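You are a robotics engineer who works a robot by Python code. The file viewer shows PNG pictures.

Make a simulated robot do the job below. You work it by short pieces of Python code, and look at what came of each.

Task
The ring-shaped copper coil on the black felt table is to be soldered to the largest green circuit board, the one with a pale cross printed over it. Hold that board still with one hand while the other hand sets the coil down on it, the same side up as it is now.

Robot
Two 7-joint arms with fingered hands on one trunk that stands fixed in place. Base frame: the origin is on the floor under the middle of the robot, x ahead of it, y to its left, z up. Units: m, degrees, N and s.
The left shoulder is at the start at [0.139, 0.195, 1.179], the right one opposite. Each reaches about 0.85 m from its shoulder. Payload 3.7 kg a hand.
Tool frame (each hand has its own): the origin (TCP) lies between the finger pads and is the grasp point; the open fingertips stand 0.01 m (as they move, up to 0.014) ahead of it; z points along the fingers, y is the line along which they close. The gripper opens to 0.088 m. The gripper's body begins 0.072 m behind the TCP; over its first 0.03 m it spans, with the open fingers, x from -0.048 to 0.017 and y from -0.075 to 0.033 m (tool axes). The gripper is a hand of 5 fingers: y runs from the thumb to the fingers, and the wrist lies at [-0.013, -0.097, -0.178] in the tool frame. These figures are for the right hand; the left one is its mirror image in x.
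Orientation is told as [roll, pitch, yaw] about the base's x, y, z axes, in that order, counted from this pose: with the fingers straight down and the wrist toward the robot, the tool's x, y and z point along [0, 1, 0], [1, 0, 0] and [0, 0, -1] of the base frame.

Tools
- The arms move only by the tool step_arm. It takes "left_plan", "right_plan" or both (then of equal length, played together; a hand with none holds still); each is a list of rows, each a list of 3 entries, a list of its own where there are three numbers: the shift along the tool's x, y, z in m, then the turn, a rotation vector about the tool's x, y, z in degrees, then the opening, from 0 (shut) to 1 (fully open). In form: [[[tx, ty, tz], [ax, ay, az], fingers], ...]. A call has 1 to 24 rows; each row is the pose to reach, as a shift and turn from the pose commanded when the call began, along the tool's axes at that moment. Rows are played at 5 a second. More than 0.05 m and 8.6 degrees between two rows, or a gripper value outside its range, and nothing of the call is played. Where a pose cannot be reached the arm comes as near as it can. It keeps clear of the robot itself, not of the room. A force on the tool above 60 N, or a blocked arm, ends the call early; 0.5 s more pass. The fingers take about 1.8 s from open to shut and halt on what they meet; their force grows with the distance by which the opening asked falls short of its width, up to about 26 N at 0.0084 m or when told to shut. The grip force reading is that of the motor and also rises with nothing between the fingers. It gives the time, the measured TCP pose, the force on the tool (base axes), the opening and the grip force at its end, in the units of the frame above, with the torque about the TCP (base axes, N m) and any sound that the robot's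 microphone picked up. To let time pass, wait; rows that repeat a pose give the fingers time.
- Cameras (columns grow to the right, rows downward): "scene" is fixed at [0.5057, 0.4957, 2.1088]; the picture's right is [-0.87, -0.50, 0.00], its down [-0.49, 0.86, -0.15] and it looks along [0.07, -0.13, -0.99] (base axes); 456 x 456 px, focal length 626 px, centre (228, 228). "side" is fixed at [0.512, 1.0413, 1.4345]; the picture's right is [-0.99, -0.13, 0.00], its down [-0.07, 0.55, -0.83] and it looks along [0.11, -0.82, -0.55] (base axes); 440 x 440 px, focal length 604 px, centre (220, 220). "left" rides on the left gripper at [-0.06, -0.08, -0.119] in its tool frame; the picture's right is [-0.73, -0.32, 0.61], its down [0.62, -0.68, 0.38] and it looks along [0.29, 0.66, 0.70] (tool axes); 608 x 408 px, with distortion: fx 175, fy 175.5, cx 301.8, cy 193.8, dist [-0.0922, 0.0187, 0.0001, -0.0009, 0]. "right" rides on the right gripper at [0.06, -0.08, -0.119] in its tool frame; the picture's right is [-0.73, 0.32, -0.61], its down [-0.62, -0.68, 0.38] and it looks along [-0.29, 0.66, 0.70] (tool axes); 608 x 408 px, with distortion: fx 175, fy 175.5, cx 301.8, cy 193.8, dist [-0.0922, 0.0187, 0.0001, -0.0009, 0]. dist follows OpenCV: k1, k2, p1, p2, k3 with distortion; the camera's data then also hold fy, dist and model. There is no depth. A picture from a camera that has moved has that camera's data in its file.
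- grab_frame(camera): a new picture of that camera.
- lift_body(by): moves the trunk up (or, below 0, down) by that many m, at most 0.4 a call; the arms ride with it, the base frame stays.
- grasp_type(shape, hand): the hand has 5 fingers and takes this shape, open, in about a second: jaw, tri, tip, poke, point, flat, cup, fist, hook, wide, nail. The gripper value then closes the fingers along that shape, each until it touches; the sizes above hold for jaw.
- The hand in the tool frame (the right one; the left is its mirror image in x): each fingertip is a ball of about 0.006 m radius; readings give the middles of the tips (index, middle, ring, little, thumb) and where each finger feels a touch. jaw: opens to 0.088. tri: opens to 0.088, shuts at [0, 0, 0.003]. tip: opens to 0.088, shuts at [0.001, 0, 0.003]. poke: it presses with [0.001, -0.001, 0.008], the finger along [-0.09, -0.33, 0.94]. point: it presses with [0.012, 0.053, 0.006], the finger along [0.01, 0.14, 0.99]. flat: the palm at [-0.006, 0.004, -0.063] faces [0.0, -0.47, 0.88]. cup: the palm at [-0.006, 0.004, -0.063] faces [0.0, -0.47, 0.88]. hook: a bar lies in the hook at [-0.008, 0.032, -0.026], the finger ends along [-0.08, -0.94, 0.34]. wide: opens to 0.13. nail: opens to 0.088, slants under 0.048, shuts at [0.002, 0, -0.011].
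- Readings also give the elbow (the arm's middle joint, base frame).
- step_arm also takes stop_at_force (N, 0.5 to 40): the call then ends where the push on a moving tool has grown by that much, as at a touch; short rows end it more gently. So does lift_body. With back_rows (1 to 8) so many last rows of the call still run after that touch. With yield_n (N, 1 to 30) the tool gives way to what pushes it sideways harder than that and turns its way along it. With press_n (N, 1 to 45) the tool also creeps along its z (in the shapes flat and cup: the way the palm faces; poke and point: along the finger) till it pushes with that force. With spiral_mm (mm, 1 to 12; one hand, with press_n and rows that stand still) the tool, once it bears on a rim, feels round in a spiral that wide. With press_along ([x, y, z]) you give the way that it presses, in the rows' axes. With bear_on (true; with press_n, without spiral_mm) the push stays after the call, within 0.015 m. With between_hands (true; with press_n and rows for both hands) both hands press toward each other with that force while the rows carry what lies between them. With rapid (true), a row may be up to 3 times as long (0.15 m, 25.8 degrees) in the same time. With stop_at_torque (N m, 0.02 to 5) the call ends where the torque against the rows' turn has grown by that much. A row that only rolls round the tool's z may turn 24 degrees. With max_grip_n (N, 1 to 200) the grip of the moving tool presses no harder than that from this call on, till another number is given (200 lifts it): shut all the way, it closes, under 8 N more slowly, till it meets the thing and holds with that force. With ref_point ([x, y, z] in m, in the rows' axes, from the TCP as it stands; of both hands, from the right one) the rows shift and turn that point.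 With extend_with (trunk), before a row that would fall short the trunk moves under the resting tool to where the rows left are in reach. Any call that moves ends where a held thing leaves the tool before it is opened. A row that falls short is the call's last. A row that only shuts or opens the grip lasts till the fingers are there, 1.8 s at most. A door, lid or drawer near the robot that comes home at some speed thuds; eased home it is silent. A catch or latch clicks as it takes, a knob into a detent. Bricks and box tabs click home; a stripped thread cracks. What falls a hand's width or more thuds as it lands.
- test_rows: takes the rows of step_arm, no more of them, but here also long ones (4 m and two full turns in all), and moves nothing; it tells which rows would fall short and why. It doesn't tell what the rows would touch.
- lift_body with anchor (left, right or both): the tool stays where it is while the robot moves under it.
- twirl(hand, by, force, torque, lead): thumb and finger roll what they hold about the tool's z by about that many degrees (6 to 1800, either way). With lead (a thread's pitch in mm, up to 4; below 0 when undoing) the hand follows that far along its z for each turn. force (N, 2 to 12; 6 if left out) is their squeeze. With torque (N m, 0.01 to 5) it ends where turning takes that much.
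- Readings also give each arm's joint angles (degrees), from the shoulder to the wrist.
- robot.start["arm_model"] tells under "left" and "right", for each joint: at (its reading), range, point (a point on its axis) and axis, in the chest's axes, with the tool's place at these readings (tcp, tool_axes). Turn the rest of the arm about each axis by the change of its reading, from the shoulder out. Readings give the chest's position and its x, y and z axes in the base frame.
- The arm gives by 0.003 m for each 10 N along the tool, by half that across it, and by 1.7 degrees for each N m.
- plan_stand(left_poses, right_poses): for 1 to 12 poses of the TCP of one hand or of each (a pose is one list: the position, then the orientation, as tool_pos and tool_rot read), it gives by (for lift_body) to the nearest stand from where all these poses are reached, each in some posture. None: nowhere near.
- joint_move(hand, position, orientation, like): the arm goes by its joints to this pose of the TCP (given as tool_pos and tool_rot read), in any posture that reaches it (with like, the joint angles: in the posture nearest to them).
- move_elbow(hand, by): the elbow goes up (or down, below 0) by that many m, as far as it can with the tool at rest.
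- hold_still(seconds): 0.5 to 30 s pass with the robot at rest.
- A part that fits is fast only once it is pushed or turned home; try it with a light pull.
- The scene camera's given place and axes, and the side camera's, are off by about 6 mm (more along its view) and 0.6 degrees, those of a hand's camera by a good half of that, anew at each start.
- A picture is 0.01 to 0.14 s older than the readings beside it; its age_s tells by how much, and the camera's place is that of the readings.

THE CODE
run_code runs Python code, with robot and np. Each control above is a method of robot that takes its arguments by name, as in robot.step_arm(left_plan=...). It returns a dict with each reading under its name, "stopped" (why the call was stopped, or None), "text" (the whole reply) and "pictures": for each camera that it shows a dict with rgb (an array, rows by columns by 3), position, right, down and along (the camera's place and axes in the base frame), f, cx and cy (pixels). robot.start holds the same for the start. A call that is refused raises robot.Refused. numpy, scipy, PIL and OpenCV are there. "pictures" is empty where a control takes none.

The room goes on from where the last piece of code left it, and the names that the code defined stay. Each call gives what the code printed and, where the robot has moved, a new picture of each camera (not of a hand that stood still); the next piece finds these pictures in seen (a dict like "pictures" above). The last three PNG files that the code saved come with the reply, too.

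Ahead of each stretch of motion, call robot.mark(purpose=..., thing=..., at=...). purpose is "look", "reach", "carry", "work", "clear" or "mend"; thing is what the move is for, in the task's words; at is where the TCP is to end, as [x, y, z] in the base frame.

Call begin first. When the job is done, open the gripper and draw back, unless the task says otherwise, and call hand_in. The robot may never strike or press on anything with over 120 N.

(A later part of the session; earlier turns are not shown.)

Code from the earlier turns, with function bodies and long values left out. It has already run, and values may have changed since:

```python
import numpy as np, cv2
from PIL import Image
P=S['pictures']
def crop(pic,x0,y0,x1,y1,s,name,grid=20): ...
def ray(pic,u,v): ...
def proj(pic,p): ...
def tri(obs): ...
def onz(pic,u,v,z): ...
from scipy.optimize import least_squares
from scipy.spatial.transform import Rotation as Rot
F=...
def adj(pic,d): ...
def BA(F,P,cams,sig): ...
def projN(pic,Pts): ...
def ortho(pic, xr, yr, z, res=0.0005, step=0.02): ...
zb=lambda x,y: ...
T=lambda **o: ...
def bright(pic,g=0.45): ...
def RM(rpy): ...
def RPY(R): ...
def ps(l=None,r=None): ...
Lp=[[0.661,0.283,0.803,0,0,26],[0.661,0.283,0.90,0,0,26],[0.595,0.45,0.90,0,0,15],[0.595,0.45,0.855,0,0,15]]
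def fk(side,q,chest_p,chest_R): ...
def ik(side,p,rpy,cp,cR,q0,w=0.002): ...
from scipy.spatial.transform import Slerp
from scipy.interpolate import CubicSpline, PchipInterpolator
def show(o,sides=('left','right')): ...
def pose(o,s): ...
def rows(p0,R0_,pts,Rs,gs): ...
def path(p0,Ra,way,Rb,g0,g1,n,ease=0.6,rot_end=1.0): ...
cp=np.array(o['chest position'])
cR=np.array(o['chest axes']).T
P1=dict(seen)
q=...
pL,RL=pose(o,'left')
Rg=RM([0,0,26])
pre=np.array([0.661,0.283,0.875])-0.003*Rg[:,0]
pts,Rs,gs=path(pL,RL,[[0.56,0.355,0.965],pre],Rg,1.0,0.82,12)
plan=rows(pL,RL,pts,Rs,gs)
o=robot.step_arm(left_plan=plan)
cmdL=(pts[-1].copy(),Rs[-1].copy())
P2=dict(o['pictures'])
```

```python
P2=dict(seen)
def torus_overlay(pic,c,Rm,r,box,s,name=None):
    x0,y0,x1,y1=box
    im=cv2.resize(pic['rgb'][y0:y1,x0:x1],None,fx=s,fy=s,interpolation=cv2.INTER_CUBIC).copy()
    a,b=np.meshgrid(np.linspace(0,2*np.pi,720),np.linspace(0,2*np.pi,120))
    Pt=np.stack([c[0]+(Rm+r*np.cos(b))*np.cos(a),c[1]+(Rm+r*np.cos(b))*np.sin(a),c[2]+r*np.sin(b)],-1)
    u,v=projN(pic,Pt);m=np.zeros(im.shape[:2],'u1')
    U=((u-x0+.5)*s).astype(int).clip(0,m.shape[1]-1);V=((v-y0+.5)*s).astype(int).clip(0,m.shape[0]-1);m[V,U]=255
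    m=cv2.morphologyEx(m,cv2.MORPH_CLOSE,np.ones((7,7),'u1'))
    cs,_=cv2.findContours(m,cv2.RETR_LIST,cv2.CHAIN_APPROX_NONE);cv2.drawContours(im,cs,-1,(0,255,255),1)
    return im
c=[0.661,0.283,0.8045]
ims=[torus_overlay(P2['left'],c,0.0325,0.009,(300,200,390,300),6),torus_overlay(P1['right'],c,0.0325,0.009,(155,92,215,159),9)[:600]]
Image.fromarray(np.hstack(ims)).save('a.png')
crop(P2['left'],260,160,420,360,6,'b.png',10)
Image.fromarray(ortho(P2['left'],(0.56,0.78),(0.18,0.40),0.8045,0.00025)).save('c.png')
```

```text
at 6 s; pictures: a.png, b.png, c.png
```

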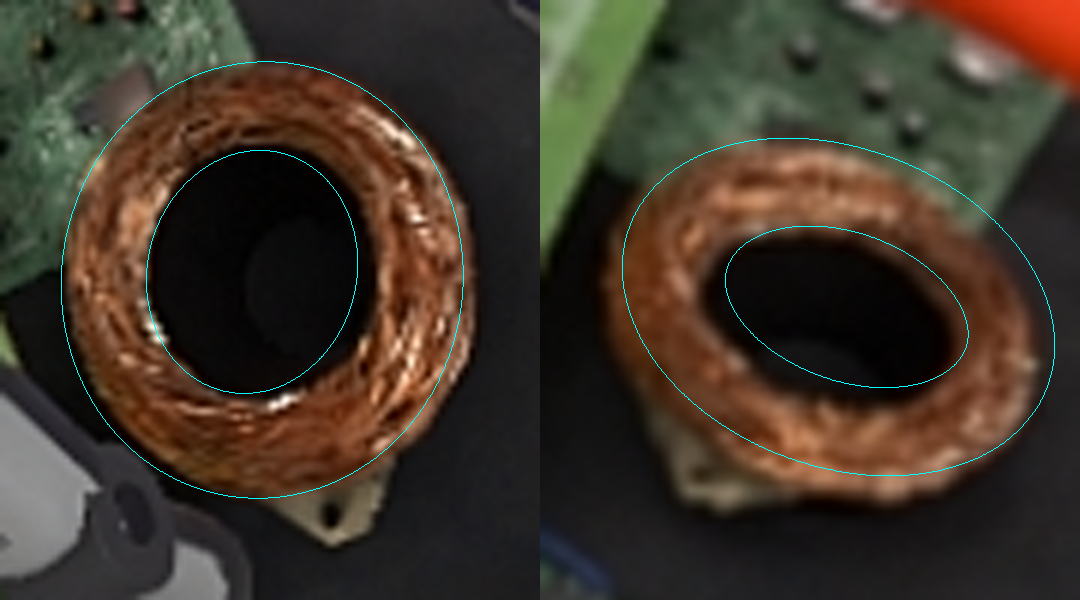

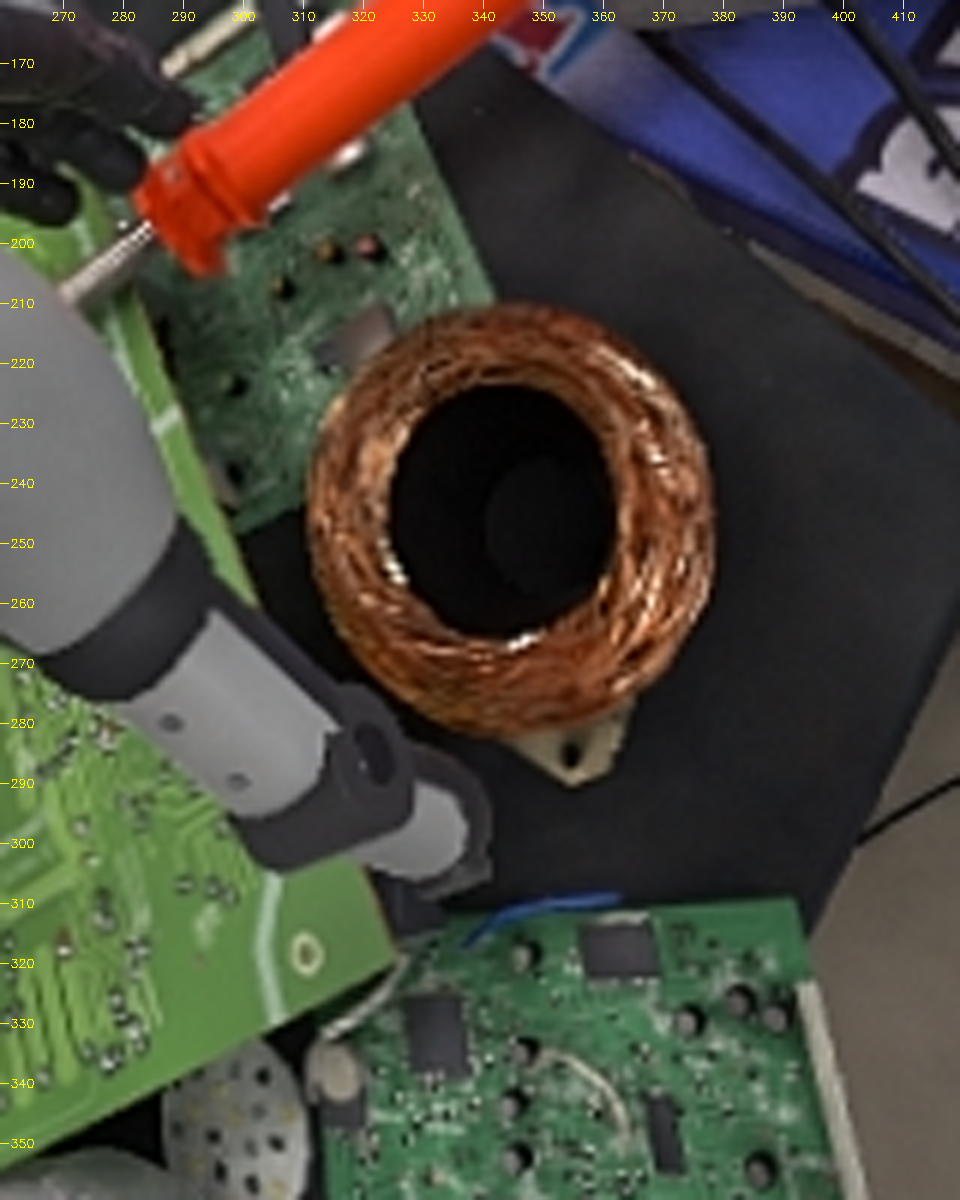

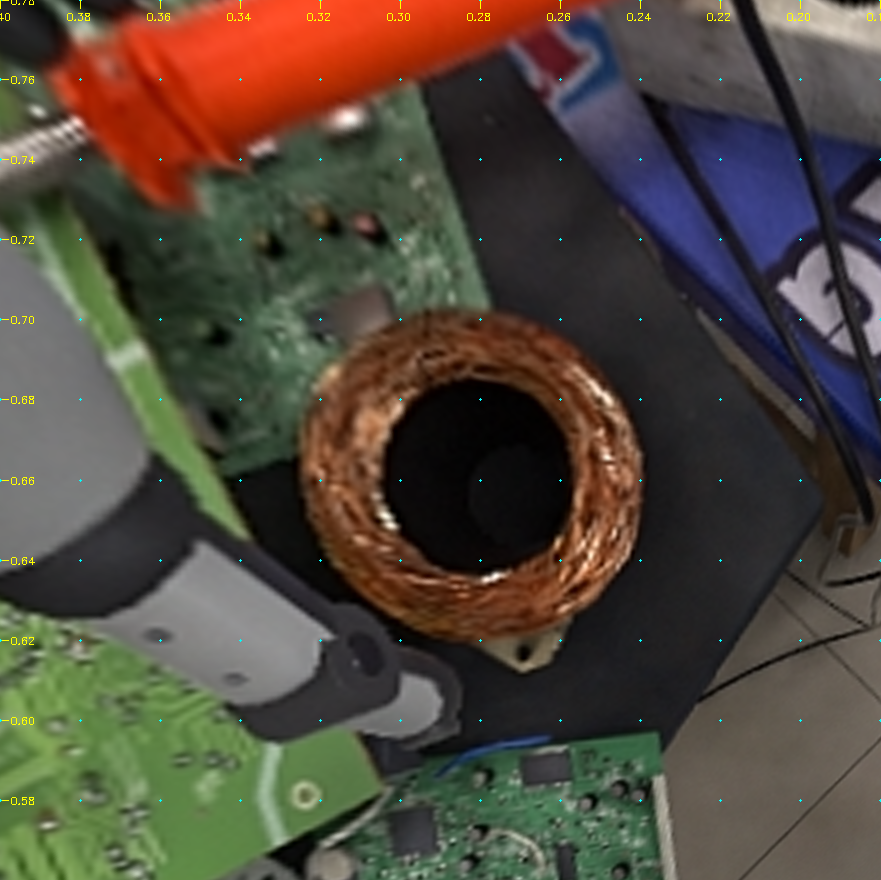

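```python
import copy
F2=copy.deepcopy(F)
F2['c_nr'].pop('side');F2['c_nl'].pop('left')
F2['chole']=dict(scene=(235,227.75),side=(232.5,286.75))
F2['tabhole']=dict(scene=(231.2,206.8))
add={'l2':dict(c_nr=(325.8,319),chole=(310.5,318.7),crossT=(288.8,228.3),tabhole=(354.7,285.2),smallc=(392,309.5),coil=(343.3,244.5)),
'r1':dict(c_nr=(147.2,136.7),chole=(136.3,128.7),orect=(147.5,112.3),crossT=(168.7,90.3),smallc=(177.2,168.2),smallw=(90.5,160.3),coil=(186.3,127)),
'l1':dict(c_nr=(389.5,139.5),chole=(382.3,146.2),orect=(366.3,142.3),o1=(335.5,175.8),o2=(316.7,178.8),cross=(305.7,202.8),crossR=(342.8,223.2),bulb=(370.2,183.7),hole_bulb=(397.3,182.5),smallc=(411.5,134.2),coil=(375,125.8),tabhole=(391,134))}
for c_,d in add.items():
    for k,uv in d.items():F2[k][c_]=uv
PP=dict(P);PP.update(l2=P2['left'],r1=P1['right'],l1=P1['left'])
grp=dict(scene=0,side=1,left=2,l1=2,l2=2,right=3,r1=3)
def adjl(pic,d):
    B=np.array([pic['right'],pic['down'],pic['along']]).T
    return adj(pic,np.r_[B@d[:3],B@d[3:]])
names=list(F2);cl=list(PP)
x0=np.r_[np.zeros(24+6*len(cl)),np.concatenate([tri([(PP[c_],*uv) for c_,uv in F2[k].items()])[0] for k in names])]
n0=24+6*len(cl)
def cams_(x): return {c_:adjl(PP[c_],x[6*grp[c_]:][:6]+x[24+6*i:][:6]) for i,c_ in enumerate(cl)}
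def res(x):
    Cc=cams_(x);r=[]
    for g,(a,b) in enumerate([(.005,.45),(.005,.45),(.0025,.25),(.0025,.25)]):
        r+=list(x[6*g:][:3]/a)+list(x[6*g+3:][:3]/np.radians(b))
    for i,c_ in enumerate(cl):
        r+=list(x[24+6*i:][:3]/0.0005)+list(x[24+6*i+3:][:3]/np.radians(0.1))
    for j,k in enumerate(names):
        for c_,uv in F2[k].items(): r+=list((proj(Cc[c_],x[n0+3*j:][:3])-uv)/0.6)
    return np.array(r)
s=least_squares(res,x0,loss='soft_l1',x_scale=0.01);xb=s.x;C2=cams_(xb)
X2={k:xb[n0+3*j:][:3] for j,k in enumerate(names)}
for g in range(4):print(xb[6*g:][:3],np.degrees(xb[6*g+3:][:3]))
for k in names: print(k,X2[k],{c_:np.round(proj(C2[c_],X2[k])-uv,1).tolist() for c_,uv in F2[k].items()})
c=X2['coil']
ims=[torus_overlay(C2['l2'],c,0.0325,0.009,(300,200,390,300),6),torus_overlay(C2['r1'],c,0.0325,0.009,(155,92,215,159),9)[:600]]
ims2=[torus_overlay(C2['side'],c,0.0325,0.009,(158,250,218,300),9),torus_overlay(C2['l1'],c,0.0325,0.009,(345,100,405,150),9)]
Image.fromarray(np.vstack([np.hstack(ims),np.hstack(ims2)])).save('a.png')
```

```text
[ 0.0017 -0.0007  0.004 ] [ 0.1795  0.3501 -0.2269]
[ 0.0013 -0.0014 -0.0038] [0.0811 0.3135 0.123 ]
[ 0.001   0.0008 -0.0004] [-0.0603  0.1564  0.239 ]
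[ 0.0026 -0.0013  0.0015] [-0.0863  0.2349  0.0362]
c_nr [0.5852 0.2928 0.8218] {'scene': [0.2, -0.3], 'left': [0.2, 0.3], 'right': [0.2, -0.2], 'l2': [0.2, 0.1], 'r1': [-0.0, -0.4], 'l1': [-0.3, 0.3]}
orect [0.6194 0.3259 0.8229] {'scene': [-0.2, 0.2], 'side': [0.1, -0.0], 'left': [0.1, -0.1], 'right': [-0.0, 0.0], 'r1': [0.2, -0.1], 'l1': [0.1, 0.1]}
cross [0.5952 0.5146 0.8297] {'scene': [0.2, -0.6], 'side': [-0.2, 0.2], 'left': [-0.1, -0.2], 'right': [-0.3, 0.4], 'l1': [-0.4, -0.3]}
o1 [0.6002 0.4221 0.8271] {'scene': [-0.1, 0.3], 'side': [0.2, 0.0], 'left': [0.1, 0.1], 'right': [0.2, -0.3], 'l1': [0.2, -0.2]}
o2 [0.6292 0.4623 0.8285] {'scene': [-0.0, 0.1], 'side': [0.2, 0.0], 'left': [-0.2, -0.1], 'right': [0.3, -0.1], 'l1': [0.1, 0.2]}
c_nl [0.4392 0.5698 0.836 ] {'scene': [-0.3, -0.2], 'side': [0.2, 0.0]}
c_fr [0.7688 0.3921 0.8242] {'scene': [0.2, 0.2], 'side': [0.1, 0.1], 'right': [0.8, -0.3]}
coil [0.6595 0.2804 0.8027] {'scene': [0.4, 0.0], 'side': [0.2, 0.1], 'left': [-0.3, 0.1], 'right': [0.3, 0.5], 'l2': [-1.4, -0.2], 'r1': [0.5, 0.4], 'l1': [0.0, 0.1]}
bulb [0.4911 0.3803 0.8891] {'scene': [0.2, 0.1], 'side': [0.1, 0.1], 'left': [-0.2, 0.3], 'right': [0.1, -0.2], 'l1': [0.2, -0.3]}
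irontip [0.6835 0.4395 0.8351] {'scene': [0.1, -0.3], 'side': [-0.5, -0.3], 'left': [-0.2, 0.9], 'right': [-0.5, 0.4]}
blue [0.714  0.4125 0.8293] {'scene': [-0.1, 0.2], 'side': [-0.2, -0.3], 'left': [0.1, 0.1], 'right': [-0.2, 0.3]}
tblcorner [0.6566 0.1932 0.7746] {'scene': [-0.2, -0.1], 'left': [0.3, -0.1], 'right': [-0.3, -0.0]}
smallc [0.5926 0.2408 0.7768] {'scene': [-0.1, -0.1], 'left': [0.1, -0.1], 'right': [0.2, -0.1], 'l2': [0.1, -0.0], 'r1': [-0.5, -0.1], 'l1': [0.0, 0.1]}
smallw [0.5182 0.3235 0.7834] {'scene': [0.2, -0.1], 'left': [-0.3, -0.0], 'right': [-0.2, 0.1], 'r1': [0.2, 0.0]}
crossR [0.496  0.4634 0.8295] {'scene': [-0.0, 0.2], 'side': [-0.2, -0.1], 'left': [0.1, 0.1], 'l1': [0.1, 0.2]}
crossT [0.6843 0.347  0.8229] {'scene': [-0.1, 0.2], 'side': [-0.1, 0.1], 'left': [1.1, -0.9], 'right': [0.2, 0.1], 'l2': [-0.0, -0.0], 'r1': [-0.3, -0.1]}
hole_bulb [0.4927 0.3441 0.8348] {'scene': [-0.2, -0.3], 'left': [-0.1, -0.2], 'right': [-0.1, -0.0], 'l1': [0.2, 0.2]}
chole [0.5837 0.3108 0.8222] {'scene': [0.1, 0.2], 'side': [-0.0, -0.1], 'l2': [-0.0, -0.1], 'r1': [-0.1, 0.1], 'l1': [0.1, -0.1]}
tabhole [0.6157 0.2719 0.795 ] {'scene': [-0.2, 0.0], 'l2': [0.0, 0.1], 'l1': [-0.0, -0.1]}
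at 6 s; pictures: a.png
```

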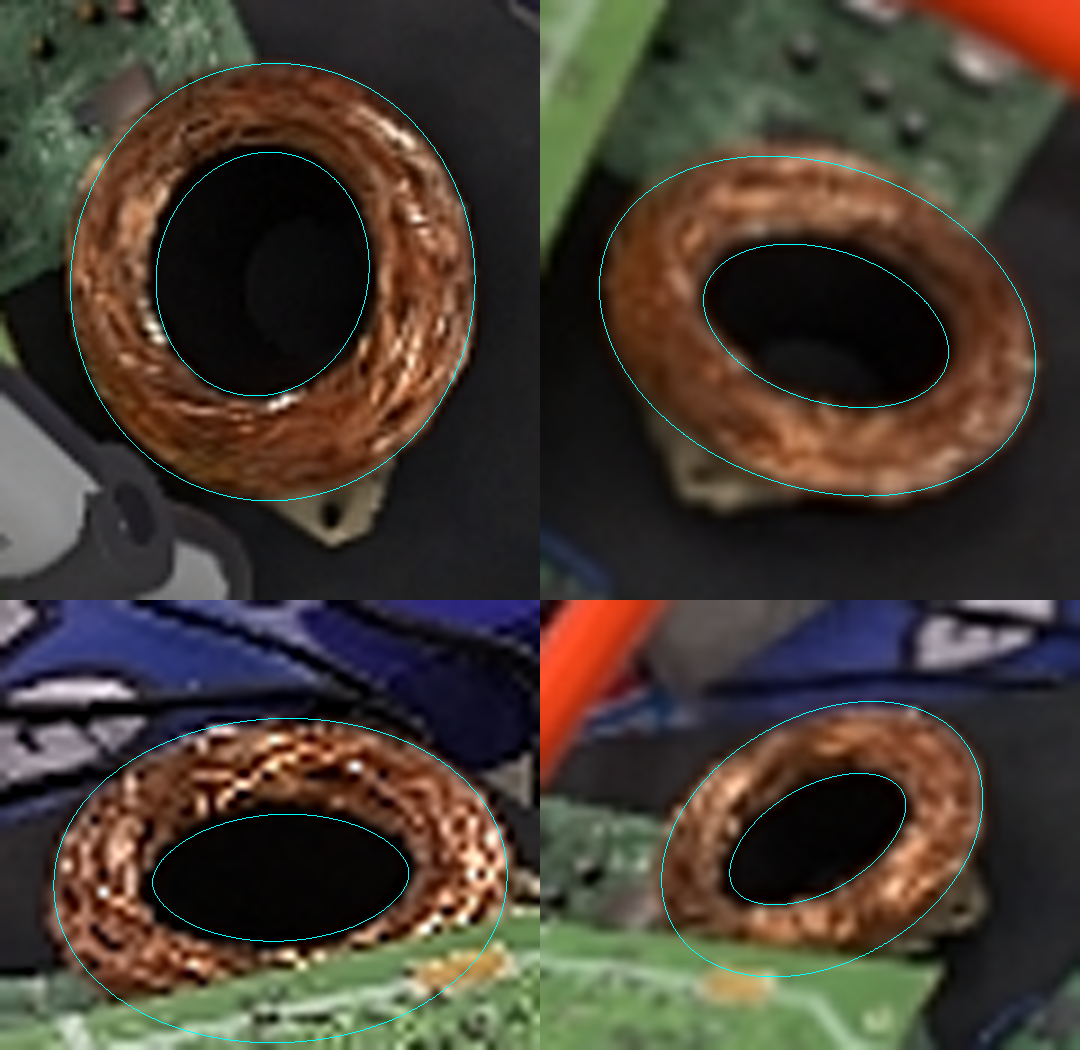

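```python
cc=np.array([0.6597,0.2808,0.803])
pg=cc-0.003*Rg[:,0]
robot.mark(purpose='reach',thing='copper coil',at=pg.round(4).tolist())
pts,Rs,gs=path(cmdL[0],cmdL[1],[pg],Rg,0.82,0.775,8,ease=0.3)
o=robot.step_arm(left_plan=rows(*cmdL,pts,Rs,gs),stop_at_force=4);show(o,('left',))
if not o['stopped']: cmdL=(pts[-1].copy(),Rs[-1].copy())
```

```text
t 10.3 stopped None
  left_tool_pos [0.6592, 0.2799, 0.8028]
  left_tool_rot [-0.2, -0.1, 26.0]
  left_ft_force [0.5, 0.0, 0.0]
  left_moment [0.01, 0.0, -0.04]
  left_width 0.0997
  left_finger_force 0.0
  left_shape wide
  left_fingertips [[-0.0045, 0.0552, -0.0007], [0.0095, 0.0567, 0.0007], [0.0231, 0.0577, -0.003], [0.0361, 0.0538, -0.0197], [-0.0003, -0.0574, -0.0021]]
  left_joint angles [-28.3, 122.3, 41.6, 123.3, 44.9, -65.0, 106.7]
  left_elbow [0.4097, 0.4651, 1.1315]
  left joints allow a turn about the tool's z of [50.0, -90.0]
  chest position [0.2081, -0.0006, 1.0837]
  chest axes [[0.8018, 0.0001, -0.5976], [0.0, 1.0, 0.0], [0.5976, 0.0, 0.8018]]
at 10 s; pictures: scene, left, side
```

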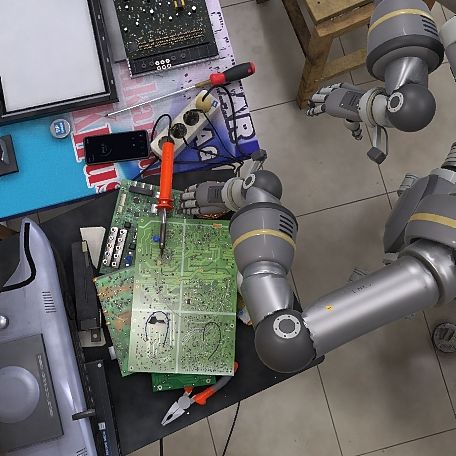

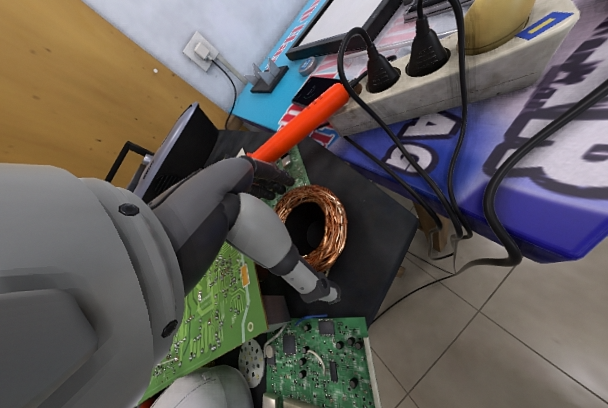

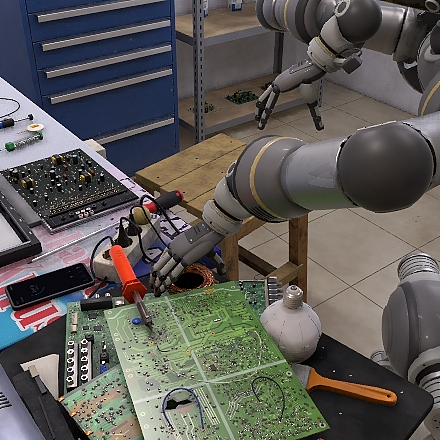

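```python
P3=dict(seen)
lc=lambda pic:adjl(pic,xb[12:18]); rc=lambda pic:adjl(pic,xb[18:24])
l3=lc(P3['left'])
box=(235,150,375,320);s_=6
im=torus_overlay(l3,X2['coil'],0.0325,0.009,box,s_)
p_,R_=pose(o,'left')
for t in o['left_fingertips']:
    uv=proj(l3,p_+R_@np.array(t));cv2.circle(im,(int((uv[0]-box[0]+.5)*s_),int((uv[1]-box[1]+.5)*s_)),5,(255,255,0),-1)
Image.fromarray(im).save('a.png')
```

```text
at 10 s; pictures: a.png
```

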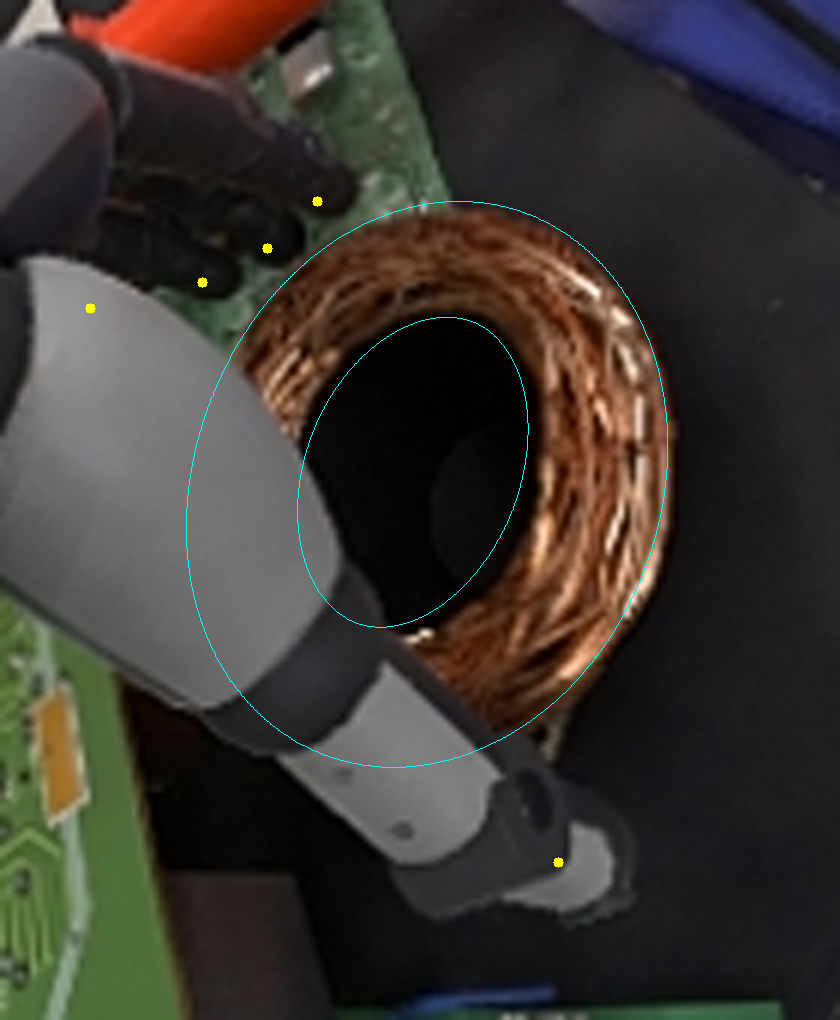

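```python
o=robot.step_arm(left_plan=[[[0,0,0],[0,0,0],0.0]],max_grip_n=14);print(o['text'])
```

```text
time: 12.4
left_tool_pos: [0.6593, 0.2799, 0.8031]
left_tool_rot: [-0.1, 0.3, 26.1]
left_ft_force: [-1.5, -0.7, 0.2]
left_mean force: [-0.17, -0.07, 0.18]
left_moment: [-0.04, 0.06, 0.04]
left_width: 0.0727
left_finger_force: 13.7
left_shape: wide
left_fingertips: [[-0.0052, 0.0413, 0.0036], [0.0088, 0.0407, 0.0029], [0.0226, 0.0364, -0.0005], [0.0358, 0.0385, -0.0109], [-0.0008, -0.0426, 0.0031]]
left_touch: [[-0.0049, 0.0375, 0.0004], [0.0092, 0.0369, 0.0019], [0.0212, 0.0345, -0.0008], -, [-0.0002, -0.0395, 0.0019]]
left_joint angles: [-28.2, 122.3, 41.6, 123.1, 45.3, -64.9, 106.4]
left_elbow: [0.4105, 0.4666, 1.1324]
right_tool_pos: [0.5159, 0.0761, 0.9966]
right_tool_rot: [0.0, 1.8, 0.0]
right_ft_force: [0.2, -1.0, 0.8]
right_mean force: [0.0, 0.1, -0.07]
right_moment: [0.02, -0.01, 0.01]
right_width: 0.0875
right_finger_force: 0.0
right_shape: jaw
right_fingertips: [[0.0051, 0.049, 0.002], [-0.008, 0.05, 0.0031], [-0.0225, 0.0496, 0.0002], [-0.0363, 0.0483, -0.0164], [-0.0001, -0.0506, 0.001]]
right_joint angles: [133.6, 7.3, -73.9, 126.3, -107.3, 115.4, -68.9]
right_elbow: [0.5545, -0.2091, 1.1199]
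left joints allow a turn about the tool's z of: [50.0, -90.0]
trunk travel left (down, up): [-0.1, 0.316]
chest position: [0.208, -0.0007, 1.0837]
chest axes: [[0.8018, 0.0, -0.5976], [0.0, 1.0, 0.0001], [0.5976, 0.0, 0.8018]]
at 12 s; pictures: scene, left, side
```

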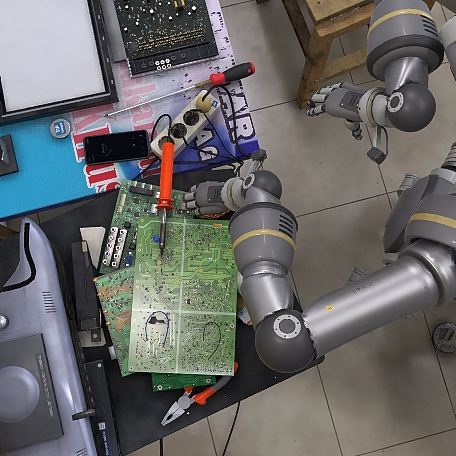

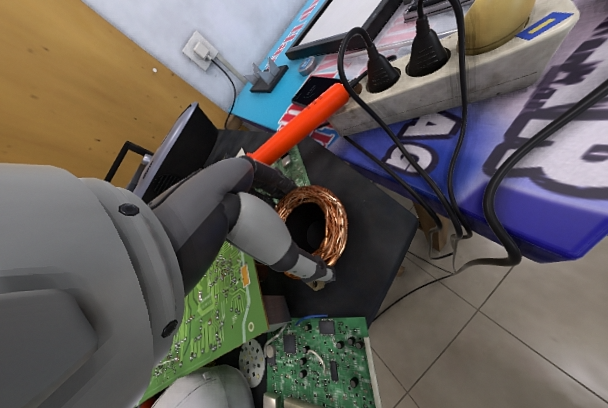

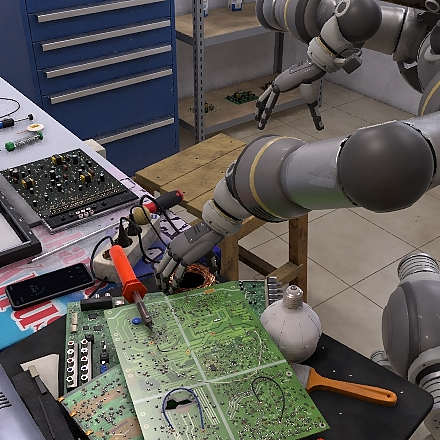

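```python
up=np.array([0,0,1.])
top=pg+0.09*up
robot.mark(purpose='carry',thing='copper coil',at=[0.595,0.45,0.857])
away=-Rg[:,0]
pts=np.array([pg+h*up+a*away for h,a in [(0.004,0),(0.012,0.002),(0.024,0.005),(0.038,0.005),(0.054,0.005),(0.069,0.004),(0.081,0.002),(0.088,0)]])
o=robot.step_arm(left_plan=rows(*cmdL,pts,[Rg]*len(pts),[0]*len(pts)));print(o['text'])
cmdL=(pts[-1].copy(),Rg.copy())
```

```text
time: 14.5
left_tool_pos: [0.6622, 0.2795, 0.8905]
left_tool_rot: [-0.3, 0.0, 26.2]
left_ft_force: [0.1, -0.1, -2.3]
left_moment: [0.03, -0.01, 0.0]
left_width: 0.0726
left_finger_force: 13.7
left_shape: wide
left_fingertips: [[-0.0052, 0.0413, 0.0036], [0.0088, 0.0407, 0.0029], [0.0241, 0.0372, 0.0017], [0.0358, 0.0385, -0.0109], [-0.0004, -0.042, 0.0017]]
left_touch: [[-0.0053, 0.0381, 0.0002], [0.009, 0.0366, 0.0017], [0.0206, 0.0333, -0.0001], -, [0.0001, -0.0388, 0.0011]]
left_joint angles: [-15.2, 119.7, 44.1, 125.5, 59.0, -70.0, 96.4]
left_elbow: [0.384, 0.4751, 1.1651]
right_tool_pos: [0.5162, 0.0762, 0.9965]
right_tool_rot: [0.0, 1.8, 0.0]
right_ft_force: [-0.2, -0.2, -0.6]
right_moment: [0.01, 0.01, -0.02]
right_width: 0.0875
right_finger_force: 0.2
right_shape: jaw
right_fingertips: [[0.0051, 0.049, 0.002], [-0.008, 0.05, 0.0031], [-0.0225, 0.0496, 0.0002], [-0.0363, 0.0483, -0.0164], [-0.0001, -0.0506, 0.001]]
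right_joint angles: [133.6, 7.3, -73.9, 126.3, -107.3, 115.4, -68.9]
right_elbow: [0.5545, -0.2091, 1.1199]
left joints allow a turn about the tool's z of: [240.0, -100.0]
trunk travel left (down, up): [-0.1, 0.316]
chest position: [0.2083, -0.0005, 1.0836]
chest axes: [[0.8016, 0.0, -0.5979], [0.0, 1.0, -0.0001], [0.5979, 0.0001, 0.8016]]
at 14 s; pictures: scene, left, side
```

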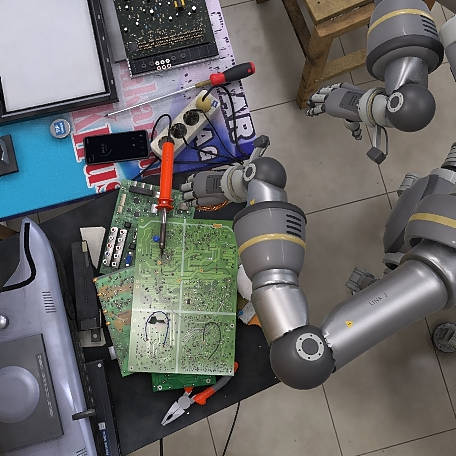

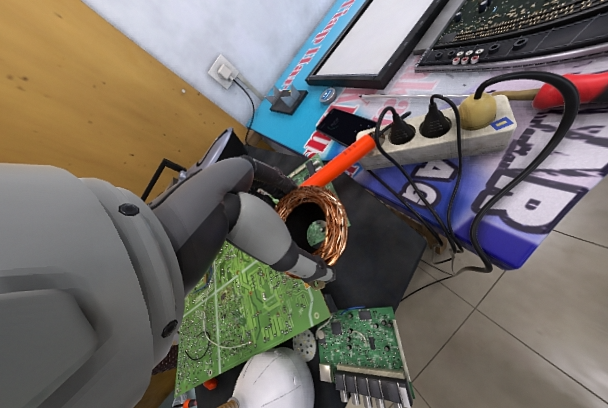

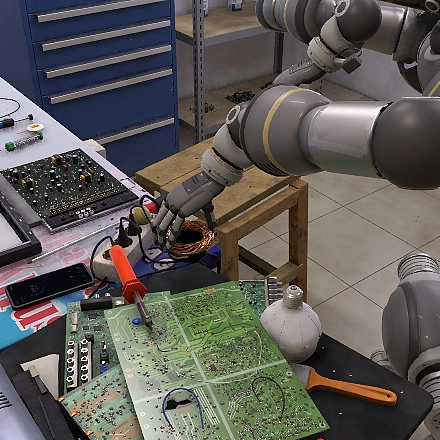

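```python
P4=dict(seen)
pL,RL=pose(o,'left');pR,RR=pose(o,'right')
cen=pL+np.array([0.0003,0.0006,0])
Image.fromarray(np.hstack([torus_overlay(lc(P4['left']),cen,0.0325,0.009,(255,170,365,305),5)[:660],torus_overlay(C2['side']|{'rgb':P4['side']['rgb']},cen,0.0325,0.009,(140,195,230,261),10)])).save('a.png')
bp=np.array([X2[k] for k in['c_nr','orect','cross','o1','o2','c_fr','crossR','crossT','chole']])
co=np.linalg.lstsq(np.c_[bp[:,:2],np.ones(len(bp))],bp[:,2],rcond=None)[0];print(co,zb(0.595,0.45),zb(0.61,0.355))
Image.fromarray(ortho(lc(P4['left']),(0.50,0.72),(0.28,0.54),zb,0.0003)).save('b.png')
Rh=RM([0,-19,58])
tipoff=np.array([0.001,-0.001,0.008])
hold=np.array([0.607,0.353,zb(0.607,0.353)])-Rh@tipoff
print('hold',hold)
Rp=Rot.from_rotvec([np.arctan(co[1]),0,0]).as_matrix()@RM([0,0,16])
place=np.array([0.596,0.452,zb(0.596,0.452)+0.029]);print(place,RPY(Rp))
n=16
lp,lR,_=path(cmdL[0],cmdL[1],[place+0.025*up],Rp,0,0,12)
lp=np.vstack([lp,[lp[-1]]*4]);lR=np.concatenate([lR,[lR[-1]]*4])
rp,rR,_=path(pR,RR,[[0.565,0.225,0.935],hold+0.022*up],Rh,0,0,16,ease=0.8)
print(robot.test_rows(left_plan=rows(*cmdL,lp,lR,[0]*n),right_plan=rows(pR,RR,rp,rR,[0]*n))['text'])
Lm=np.array([[0,0,0],[-0.06,-0.08,-0.119],[0.013,-0.097,-0.178],[0,-0.04,0],[0,0.04,0],[0,-0.03,-0.09]])
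Rm_=np.array([[0,0,0],[0.06,-0.08,-0.119],[-0.013,-0.097,-0.178],[0,0.03,-0.05],[0,-0.03,-0.09]])
for a,A,b,B in zip(lp,lR,rp,rR):
    U=a+Lm@A.T;V=b+Rm_@B.T;D=np.linalg.norm(U[:,None]-V[None],axis=2)
    print(a,b,D.min().round(3),np.unravel_index(D.argmin(),D.shape),'cam-bulb',np.linalg.norm(V[1]-X2['bulb']).round(3))
```

```text
[-0.0089  0.0393  0.8155] 0.8278955049118002 0.8240291203821769
hold [0.607  0.3511 0.8319]
[0.596 0.452 0.857] [ 2.1632 -0.6201 15.9883]
every row is in reach
left fingertips at the last pose, as now bent (base frame): [[0.636, 0.459, 0.878], [0.633, 0.472, 0.879], [0.625, 0.486, 0.883], [0.622, 0.497, 0.894], [0.555, 0.441, 0.878]]
right fingertips at the last pose, as now bent (base frame): [[0.626, 0.394, 0.868], [0.638, 0.388, 0.867], [0.65, 0.379, 0.87], [0.657, 0.367, 0.885], [0.58, 0.312, 0.837]]
[0.6581 0.286  0.8906] [0.5183 0.0826 0.9945] 0.134 (np.int64(1), np.int64(3)) cam-bulb 0.334
[0.6538 0.2974 0.89  ] [0.522  0.0939 0.9908] 0.13 (np.int64(1), np.int64(3)) cam-bulb 0.326
[0.6484 0.3118 0.8892] [0.527  0.1092 0.9855] 0.123 (np.int64(1), np.int64(3)) cam-bulb 0.314
[0.6422 0.3283 0.8884] [0.533  0.1278 0.9786] 0.116 (np.int64(1), np.int64(3)) cam-bulb 0.3
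[0.6355 0.3463 0.8875] [0.54   0.1489 0.9702] 0.108 (np.int64(1), np.int64(3)) cam-bulb 0.284
[0.6285 0.3651 0.8865] [0.5474 0.1717 0.9604] 0.1 (np.int64(1), np.int64(3)) cam-bulb 0.266
[0.6215 0.3838 0.8855] [0.5553 0.1956 0.9495] 0.095 (np.int64(1), np.int64(3)) cam-bulb 0.247
[0.6148 0.4018 0.8846] [0.5632 0.2197 0.9377] 0.092 (np.int64(1), np.int64(3)) cam-bulb 0.227
[0.6086 0.4183 0.8837] [0.5711 0.2434 0.9252] 0.091 (np.int64(1), np.int64(3)) cam-bulb 0.207
[0.6032 0.4327 0.883 ] [0.5786 0.2662 0.9121] 0.093 (np.int64(1), np.int64(3)) cam-bulb 0.187
[0.5989 0.4442 0.8824] [0.5857 0.2874 0.899 ] 0.097 (np.int64(1), np.int64(3)) cam-bulb 0.167
[0.596 0.452 0.882] [0.592  0.3064 0.8863] 0.101 (np.int64(1), np.int64(3)) cam-bulb 0.149
[0.596 0.452 0.882] [0.5975 0.3229 0.8748] 0.103 (np.int64(1), np.int64(3)) cam-bulb 0.133
[0.596 0.452 0.882] [0.6019 0.3361 0.8652] 0.102 (np.int64(1), np.int64(4)) cam-bulb 0.121
[0.596 0.452 0.882] [0.6052 0.3457 0.858 ] 0.102 (np.int64(1), np.int64(4)) cam-bulb 0.112
[0.596 0.452 0.882] [0.607  0.3511 0.8539] 0.097 (np.int64(0), np.int64(3)) cam-bulb 0.108
at 14 s; pictures: scene, side, a.png, b.png
```

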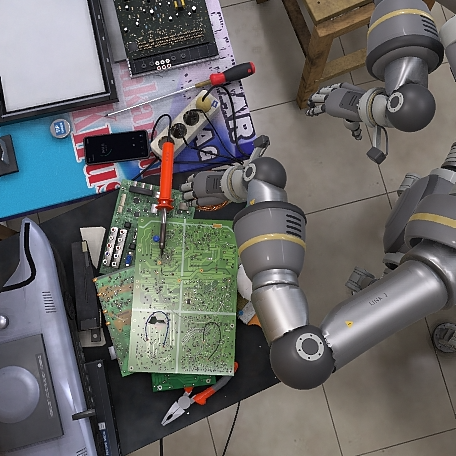

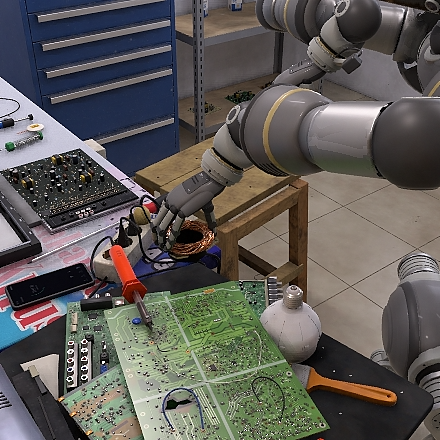

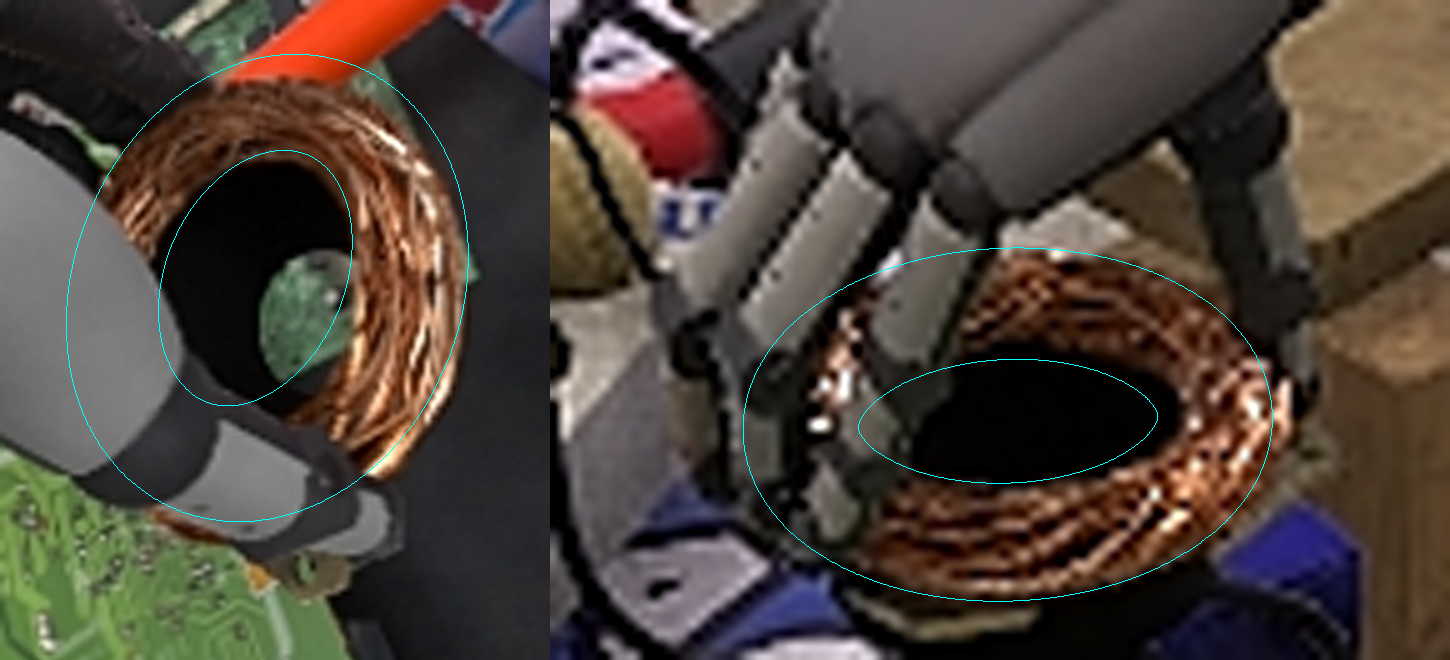

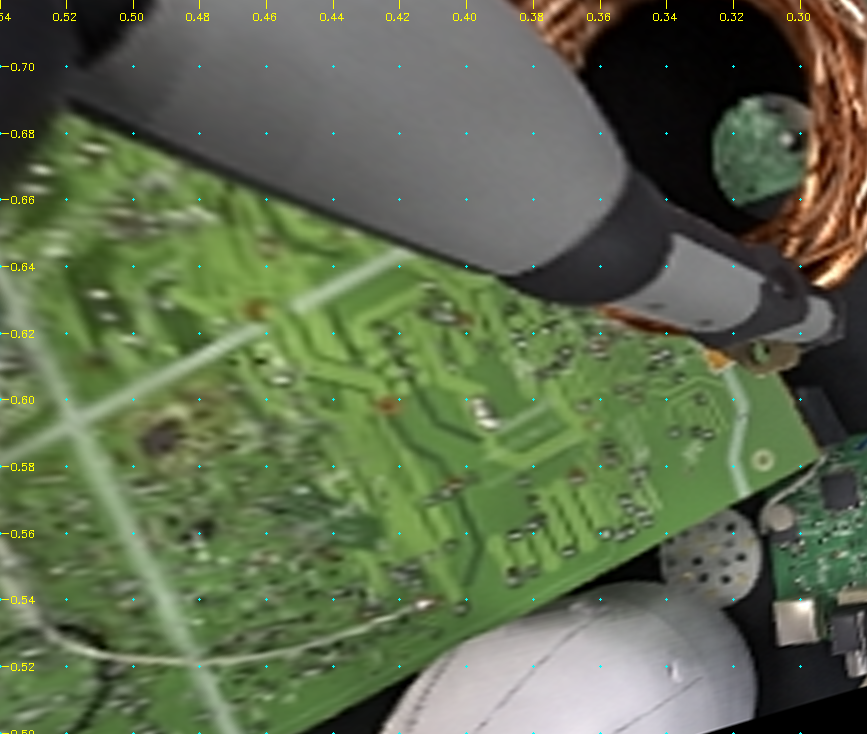

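```python
robot.mark(purpose='reach',thing='largest green circuit board',at=hold.round(4).tolist())
o=robot.grasp_type(shape='poke',hand='right');show(o,('right',))
pR,RR=pose(o,'right')
for t in o['right_fingertips']: print(hold+Rh@np.array(t))
```

```text
t 16.1 stopped None
  right_tool_pos [0.5161, 0.0762, 0.9966]
  right_tool_rot [0.0, 1.8, 0.0]
  right_ft_force [0.5, -0.3, 1.2]
  right_moment [0.03, 0.0, -0.02]
  right_width 0.0
  right_finger_force 0.1
  right_shape poke
  right_fingertips [[0.0015, 0.0049, 0.0039], [-0.0067, -0.003, -0.0372], [-0.0216, -0.0066, -0.0436], [-0.0318, -0.0066, -0.0467], [0.0098, 0.0022, -0.0321]]
  right_joint angles [133.7, 7.3, -73.9, 126.3, -107.3, 115.4, -68.9]
  right_elbow [0.5545, -0.2091, 1.1199]
  chest position [0.2082, -0.0005, 1.0836]
  chest axes [[0.8017, 0.0, -0.5977], [0.0, 1.0, -0.0001], [0.5977, 0.0001, 0.8017]]
[0.6088 0.3569 0.8298]
[0.6047 0.3348 0.8661]
[0.6145 0.3223 0.8709]
[0.6226 0.316  0.8739]
[0.5942 0.3492 0.8629]
at 16 s; pictures: scene, right, side
```

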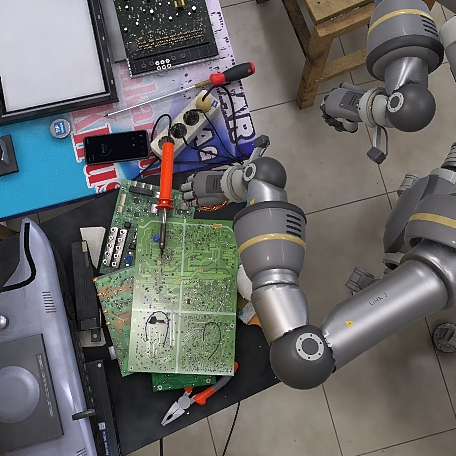

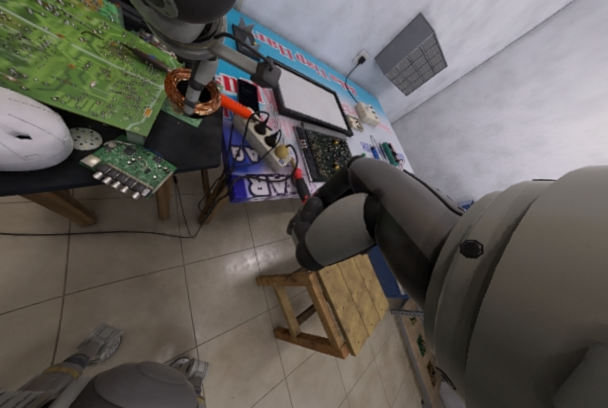

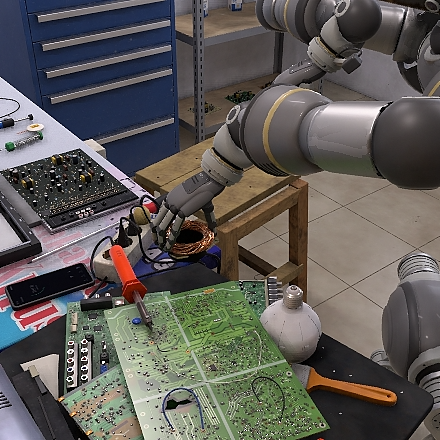

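```python
P5=dict(seen)
crop(bright(P5['right'],0.5),150,50,240,140,10,'a.png',10)
rp,rR,_=path(pR,RR,[[0.562,0.22,0.938],hold+0.018*up],Rh,0,0,16,ease=0.9)
robot.mark(purpose='carry',thing='copper coil',at=(place+0.025*up).round(4).tolist())
o=robot.step_arm(left_plan=rows(*cmdL,lp,lR,[0]*n),right_plan=rows(pR,RR,rp,rR,[0]*n));print(o['text'])
cmdL=(lp[-1].copy(),lR[-1].copy());cmdR=(rp[-1].copy(),rR[-1].copy())
```

```text
time: 19.8
left_tool_pos: [0.5959, 0.4517, 0.8816]
left_tool_rot: [2.1, -0.4, 16.2]
left_ft_force: [-0.7, 0.2, -1.8]
left_moment: [-0.02, 0.01, 0.05]
left_width: 0.0726
left_finger_force: 13.7
left_shape: wide
left_fingertips: [[-0.0035, 0.0407, 0.0031], [0.0089, 0.04, 0.0033], [0.0233, 0.0374, 0.0], [0.0358, 0.0385, -0.0109], [0.0015, -0.043, 0.0034]]
left_touch: [[-0.0053, 0.037, -0.0004], [0.0094, 0.0368, 0.0023], [0.0212, 0.0337, -0.0001], -, [0.001, -0.0397, 0.0009]]
left_joint angles: [-4.4, 77.8, 45.1, 122.3, 58.2, -70.4, 41.8]
left_elbow: [0.2074, 0.5257, 1.0214]
right_tool_pos: [0.6054, 0.3526, 0.8494]
right_tool_rot: [0.2, -18.9, 58.0]
right_ft_force: [-0.1, 0.3, -0.7]
right_moment: [-0.03, 0.03, 0.0]
right_width: 0.0
right_finger_force: 0.1
right_shape: poke
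right_fingertips: [[0.0025, -0.0002, 0.002], [-0.0068, -0.0027, -0.04], [-0.0209, -0.0057, -0.0454], [-0.0307, -0.0069, -0.0522], [0.0049, -0.0028, -0.0343]]
right_joint angles: [114.3, -13.2, -93.3, 81.3, -144.7, 46.8, -124.5]
right_elbow: [0.5322, -0.0915, 1.0027]
left joints allow a turn about the tool's z of: [200.0, -130.0]
right joints allow a turn about the tool's z of: [40.0, -30.0]
trunk travel left (down, up): [-0.1, 0.316]
chest position: [0.2072, 0.0006, 1.0842]
chest axes: [[0.8036, 0.0001, -0.5951], [0.0, 1.0, 0.0], [0.5951, 0.0, 0.8036]]
at 20 s; pictures: scene, right, left, side, a.png
```

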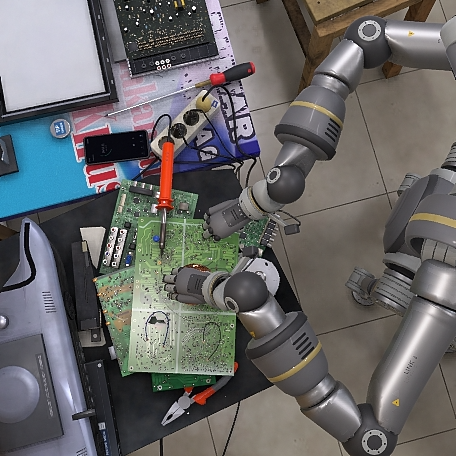

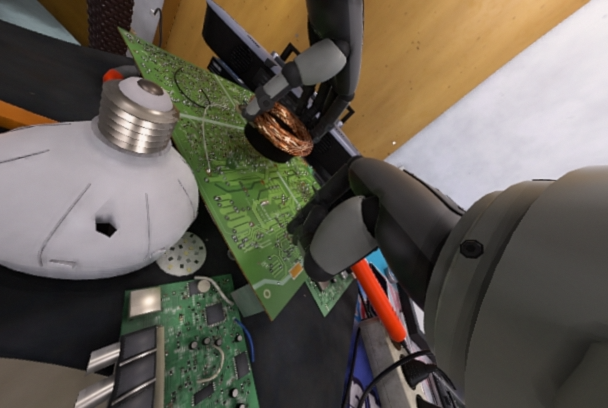

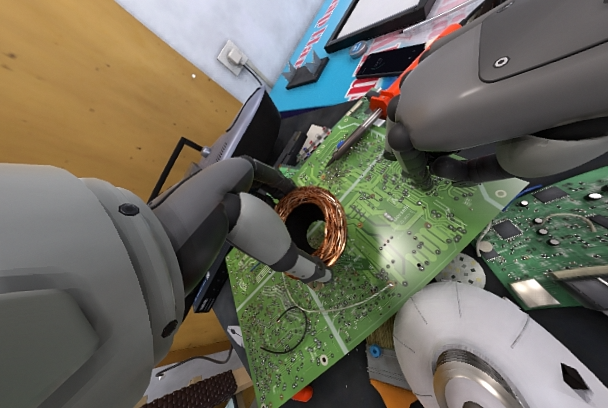

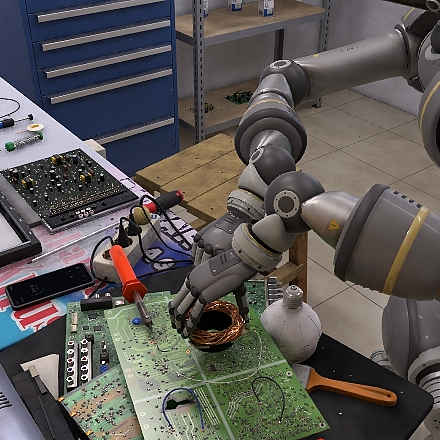

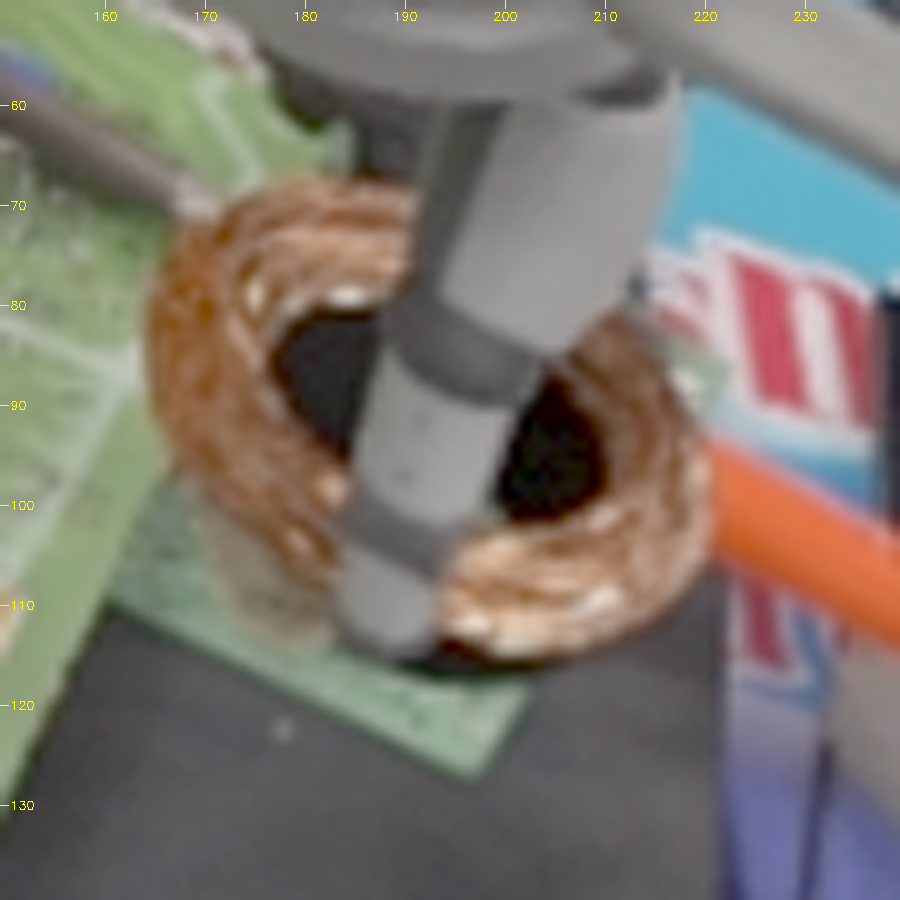

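```python
P6=dict(seen)
pL,RL=pose(o,'left')
def circ(im,pic,c,r,nrm,box,s,col):
    nrm=np.array(nrm)/np.linalg.norm(nrm);e1=np.cross(nrm,[0,1,0]);e1/=np.linalg.norm(e1);e2=np.cross(nrm,e1)
    a=np.linspace(0,2*np.pi,90);Pt=c+r*(np.outer(np.cos(a),e1)+np.outer(np.sin(a),e2))
    u,v=projN(pic,Pt)
    for x,y in zip(u,v):cv2.circle(im,(int((x-box[0]+.5)*s),int((y-box[1]+.5)*s)),1,col,-1)
out=[]
for pic,box,s_ in [(rc(P6['right']),(230,90,330,180),7),(C2['side']|{'rgb':P6['side']['rgb']},(170,280,270,370),7)]:
    im=cv2.resize(bright(pic,0.6)['rgb'][box[1]:box[3],box[0]:box[2]],None,fx=s_,fy=s_,interpolation=cv2.INTER_CUBIC).copy()
    circ(im,pic,pL,0.0405,-RL[:,2],box,s_,(0,255,255))
    circ(im,pic,pL+0.028*RL[:,2],0.03,-RL[:,2],box,s_,(255,255,0))
    out.append(im)
Image.fromarray(np.hstack(out)).save('a.png')
Image.fromarray(ortho(lc(P6['left']),(0.48,0.72),(0.28,0.56),zb,0.0003)).save('b.png')
```

```text
at 20 s; pictures: a.png, b.png
```

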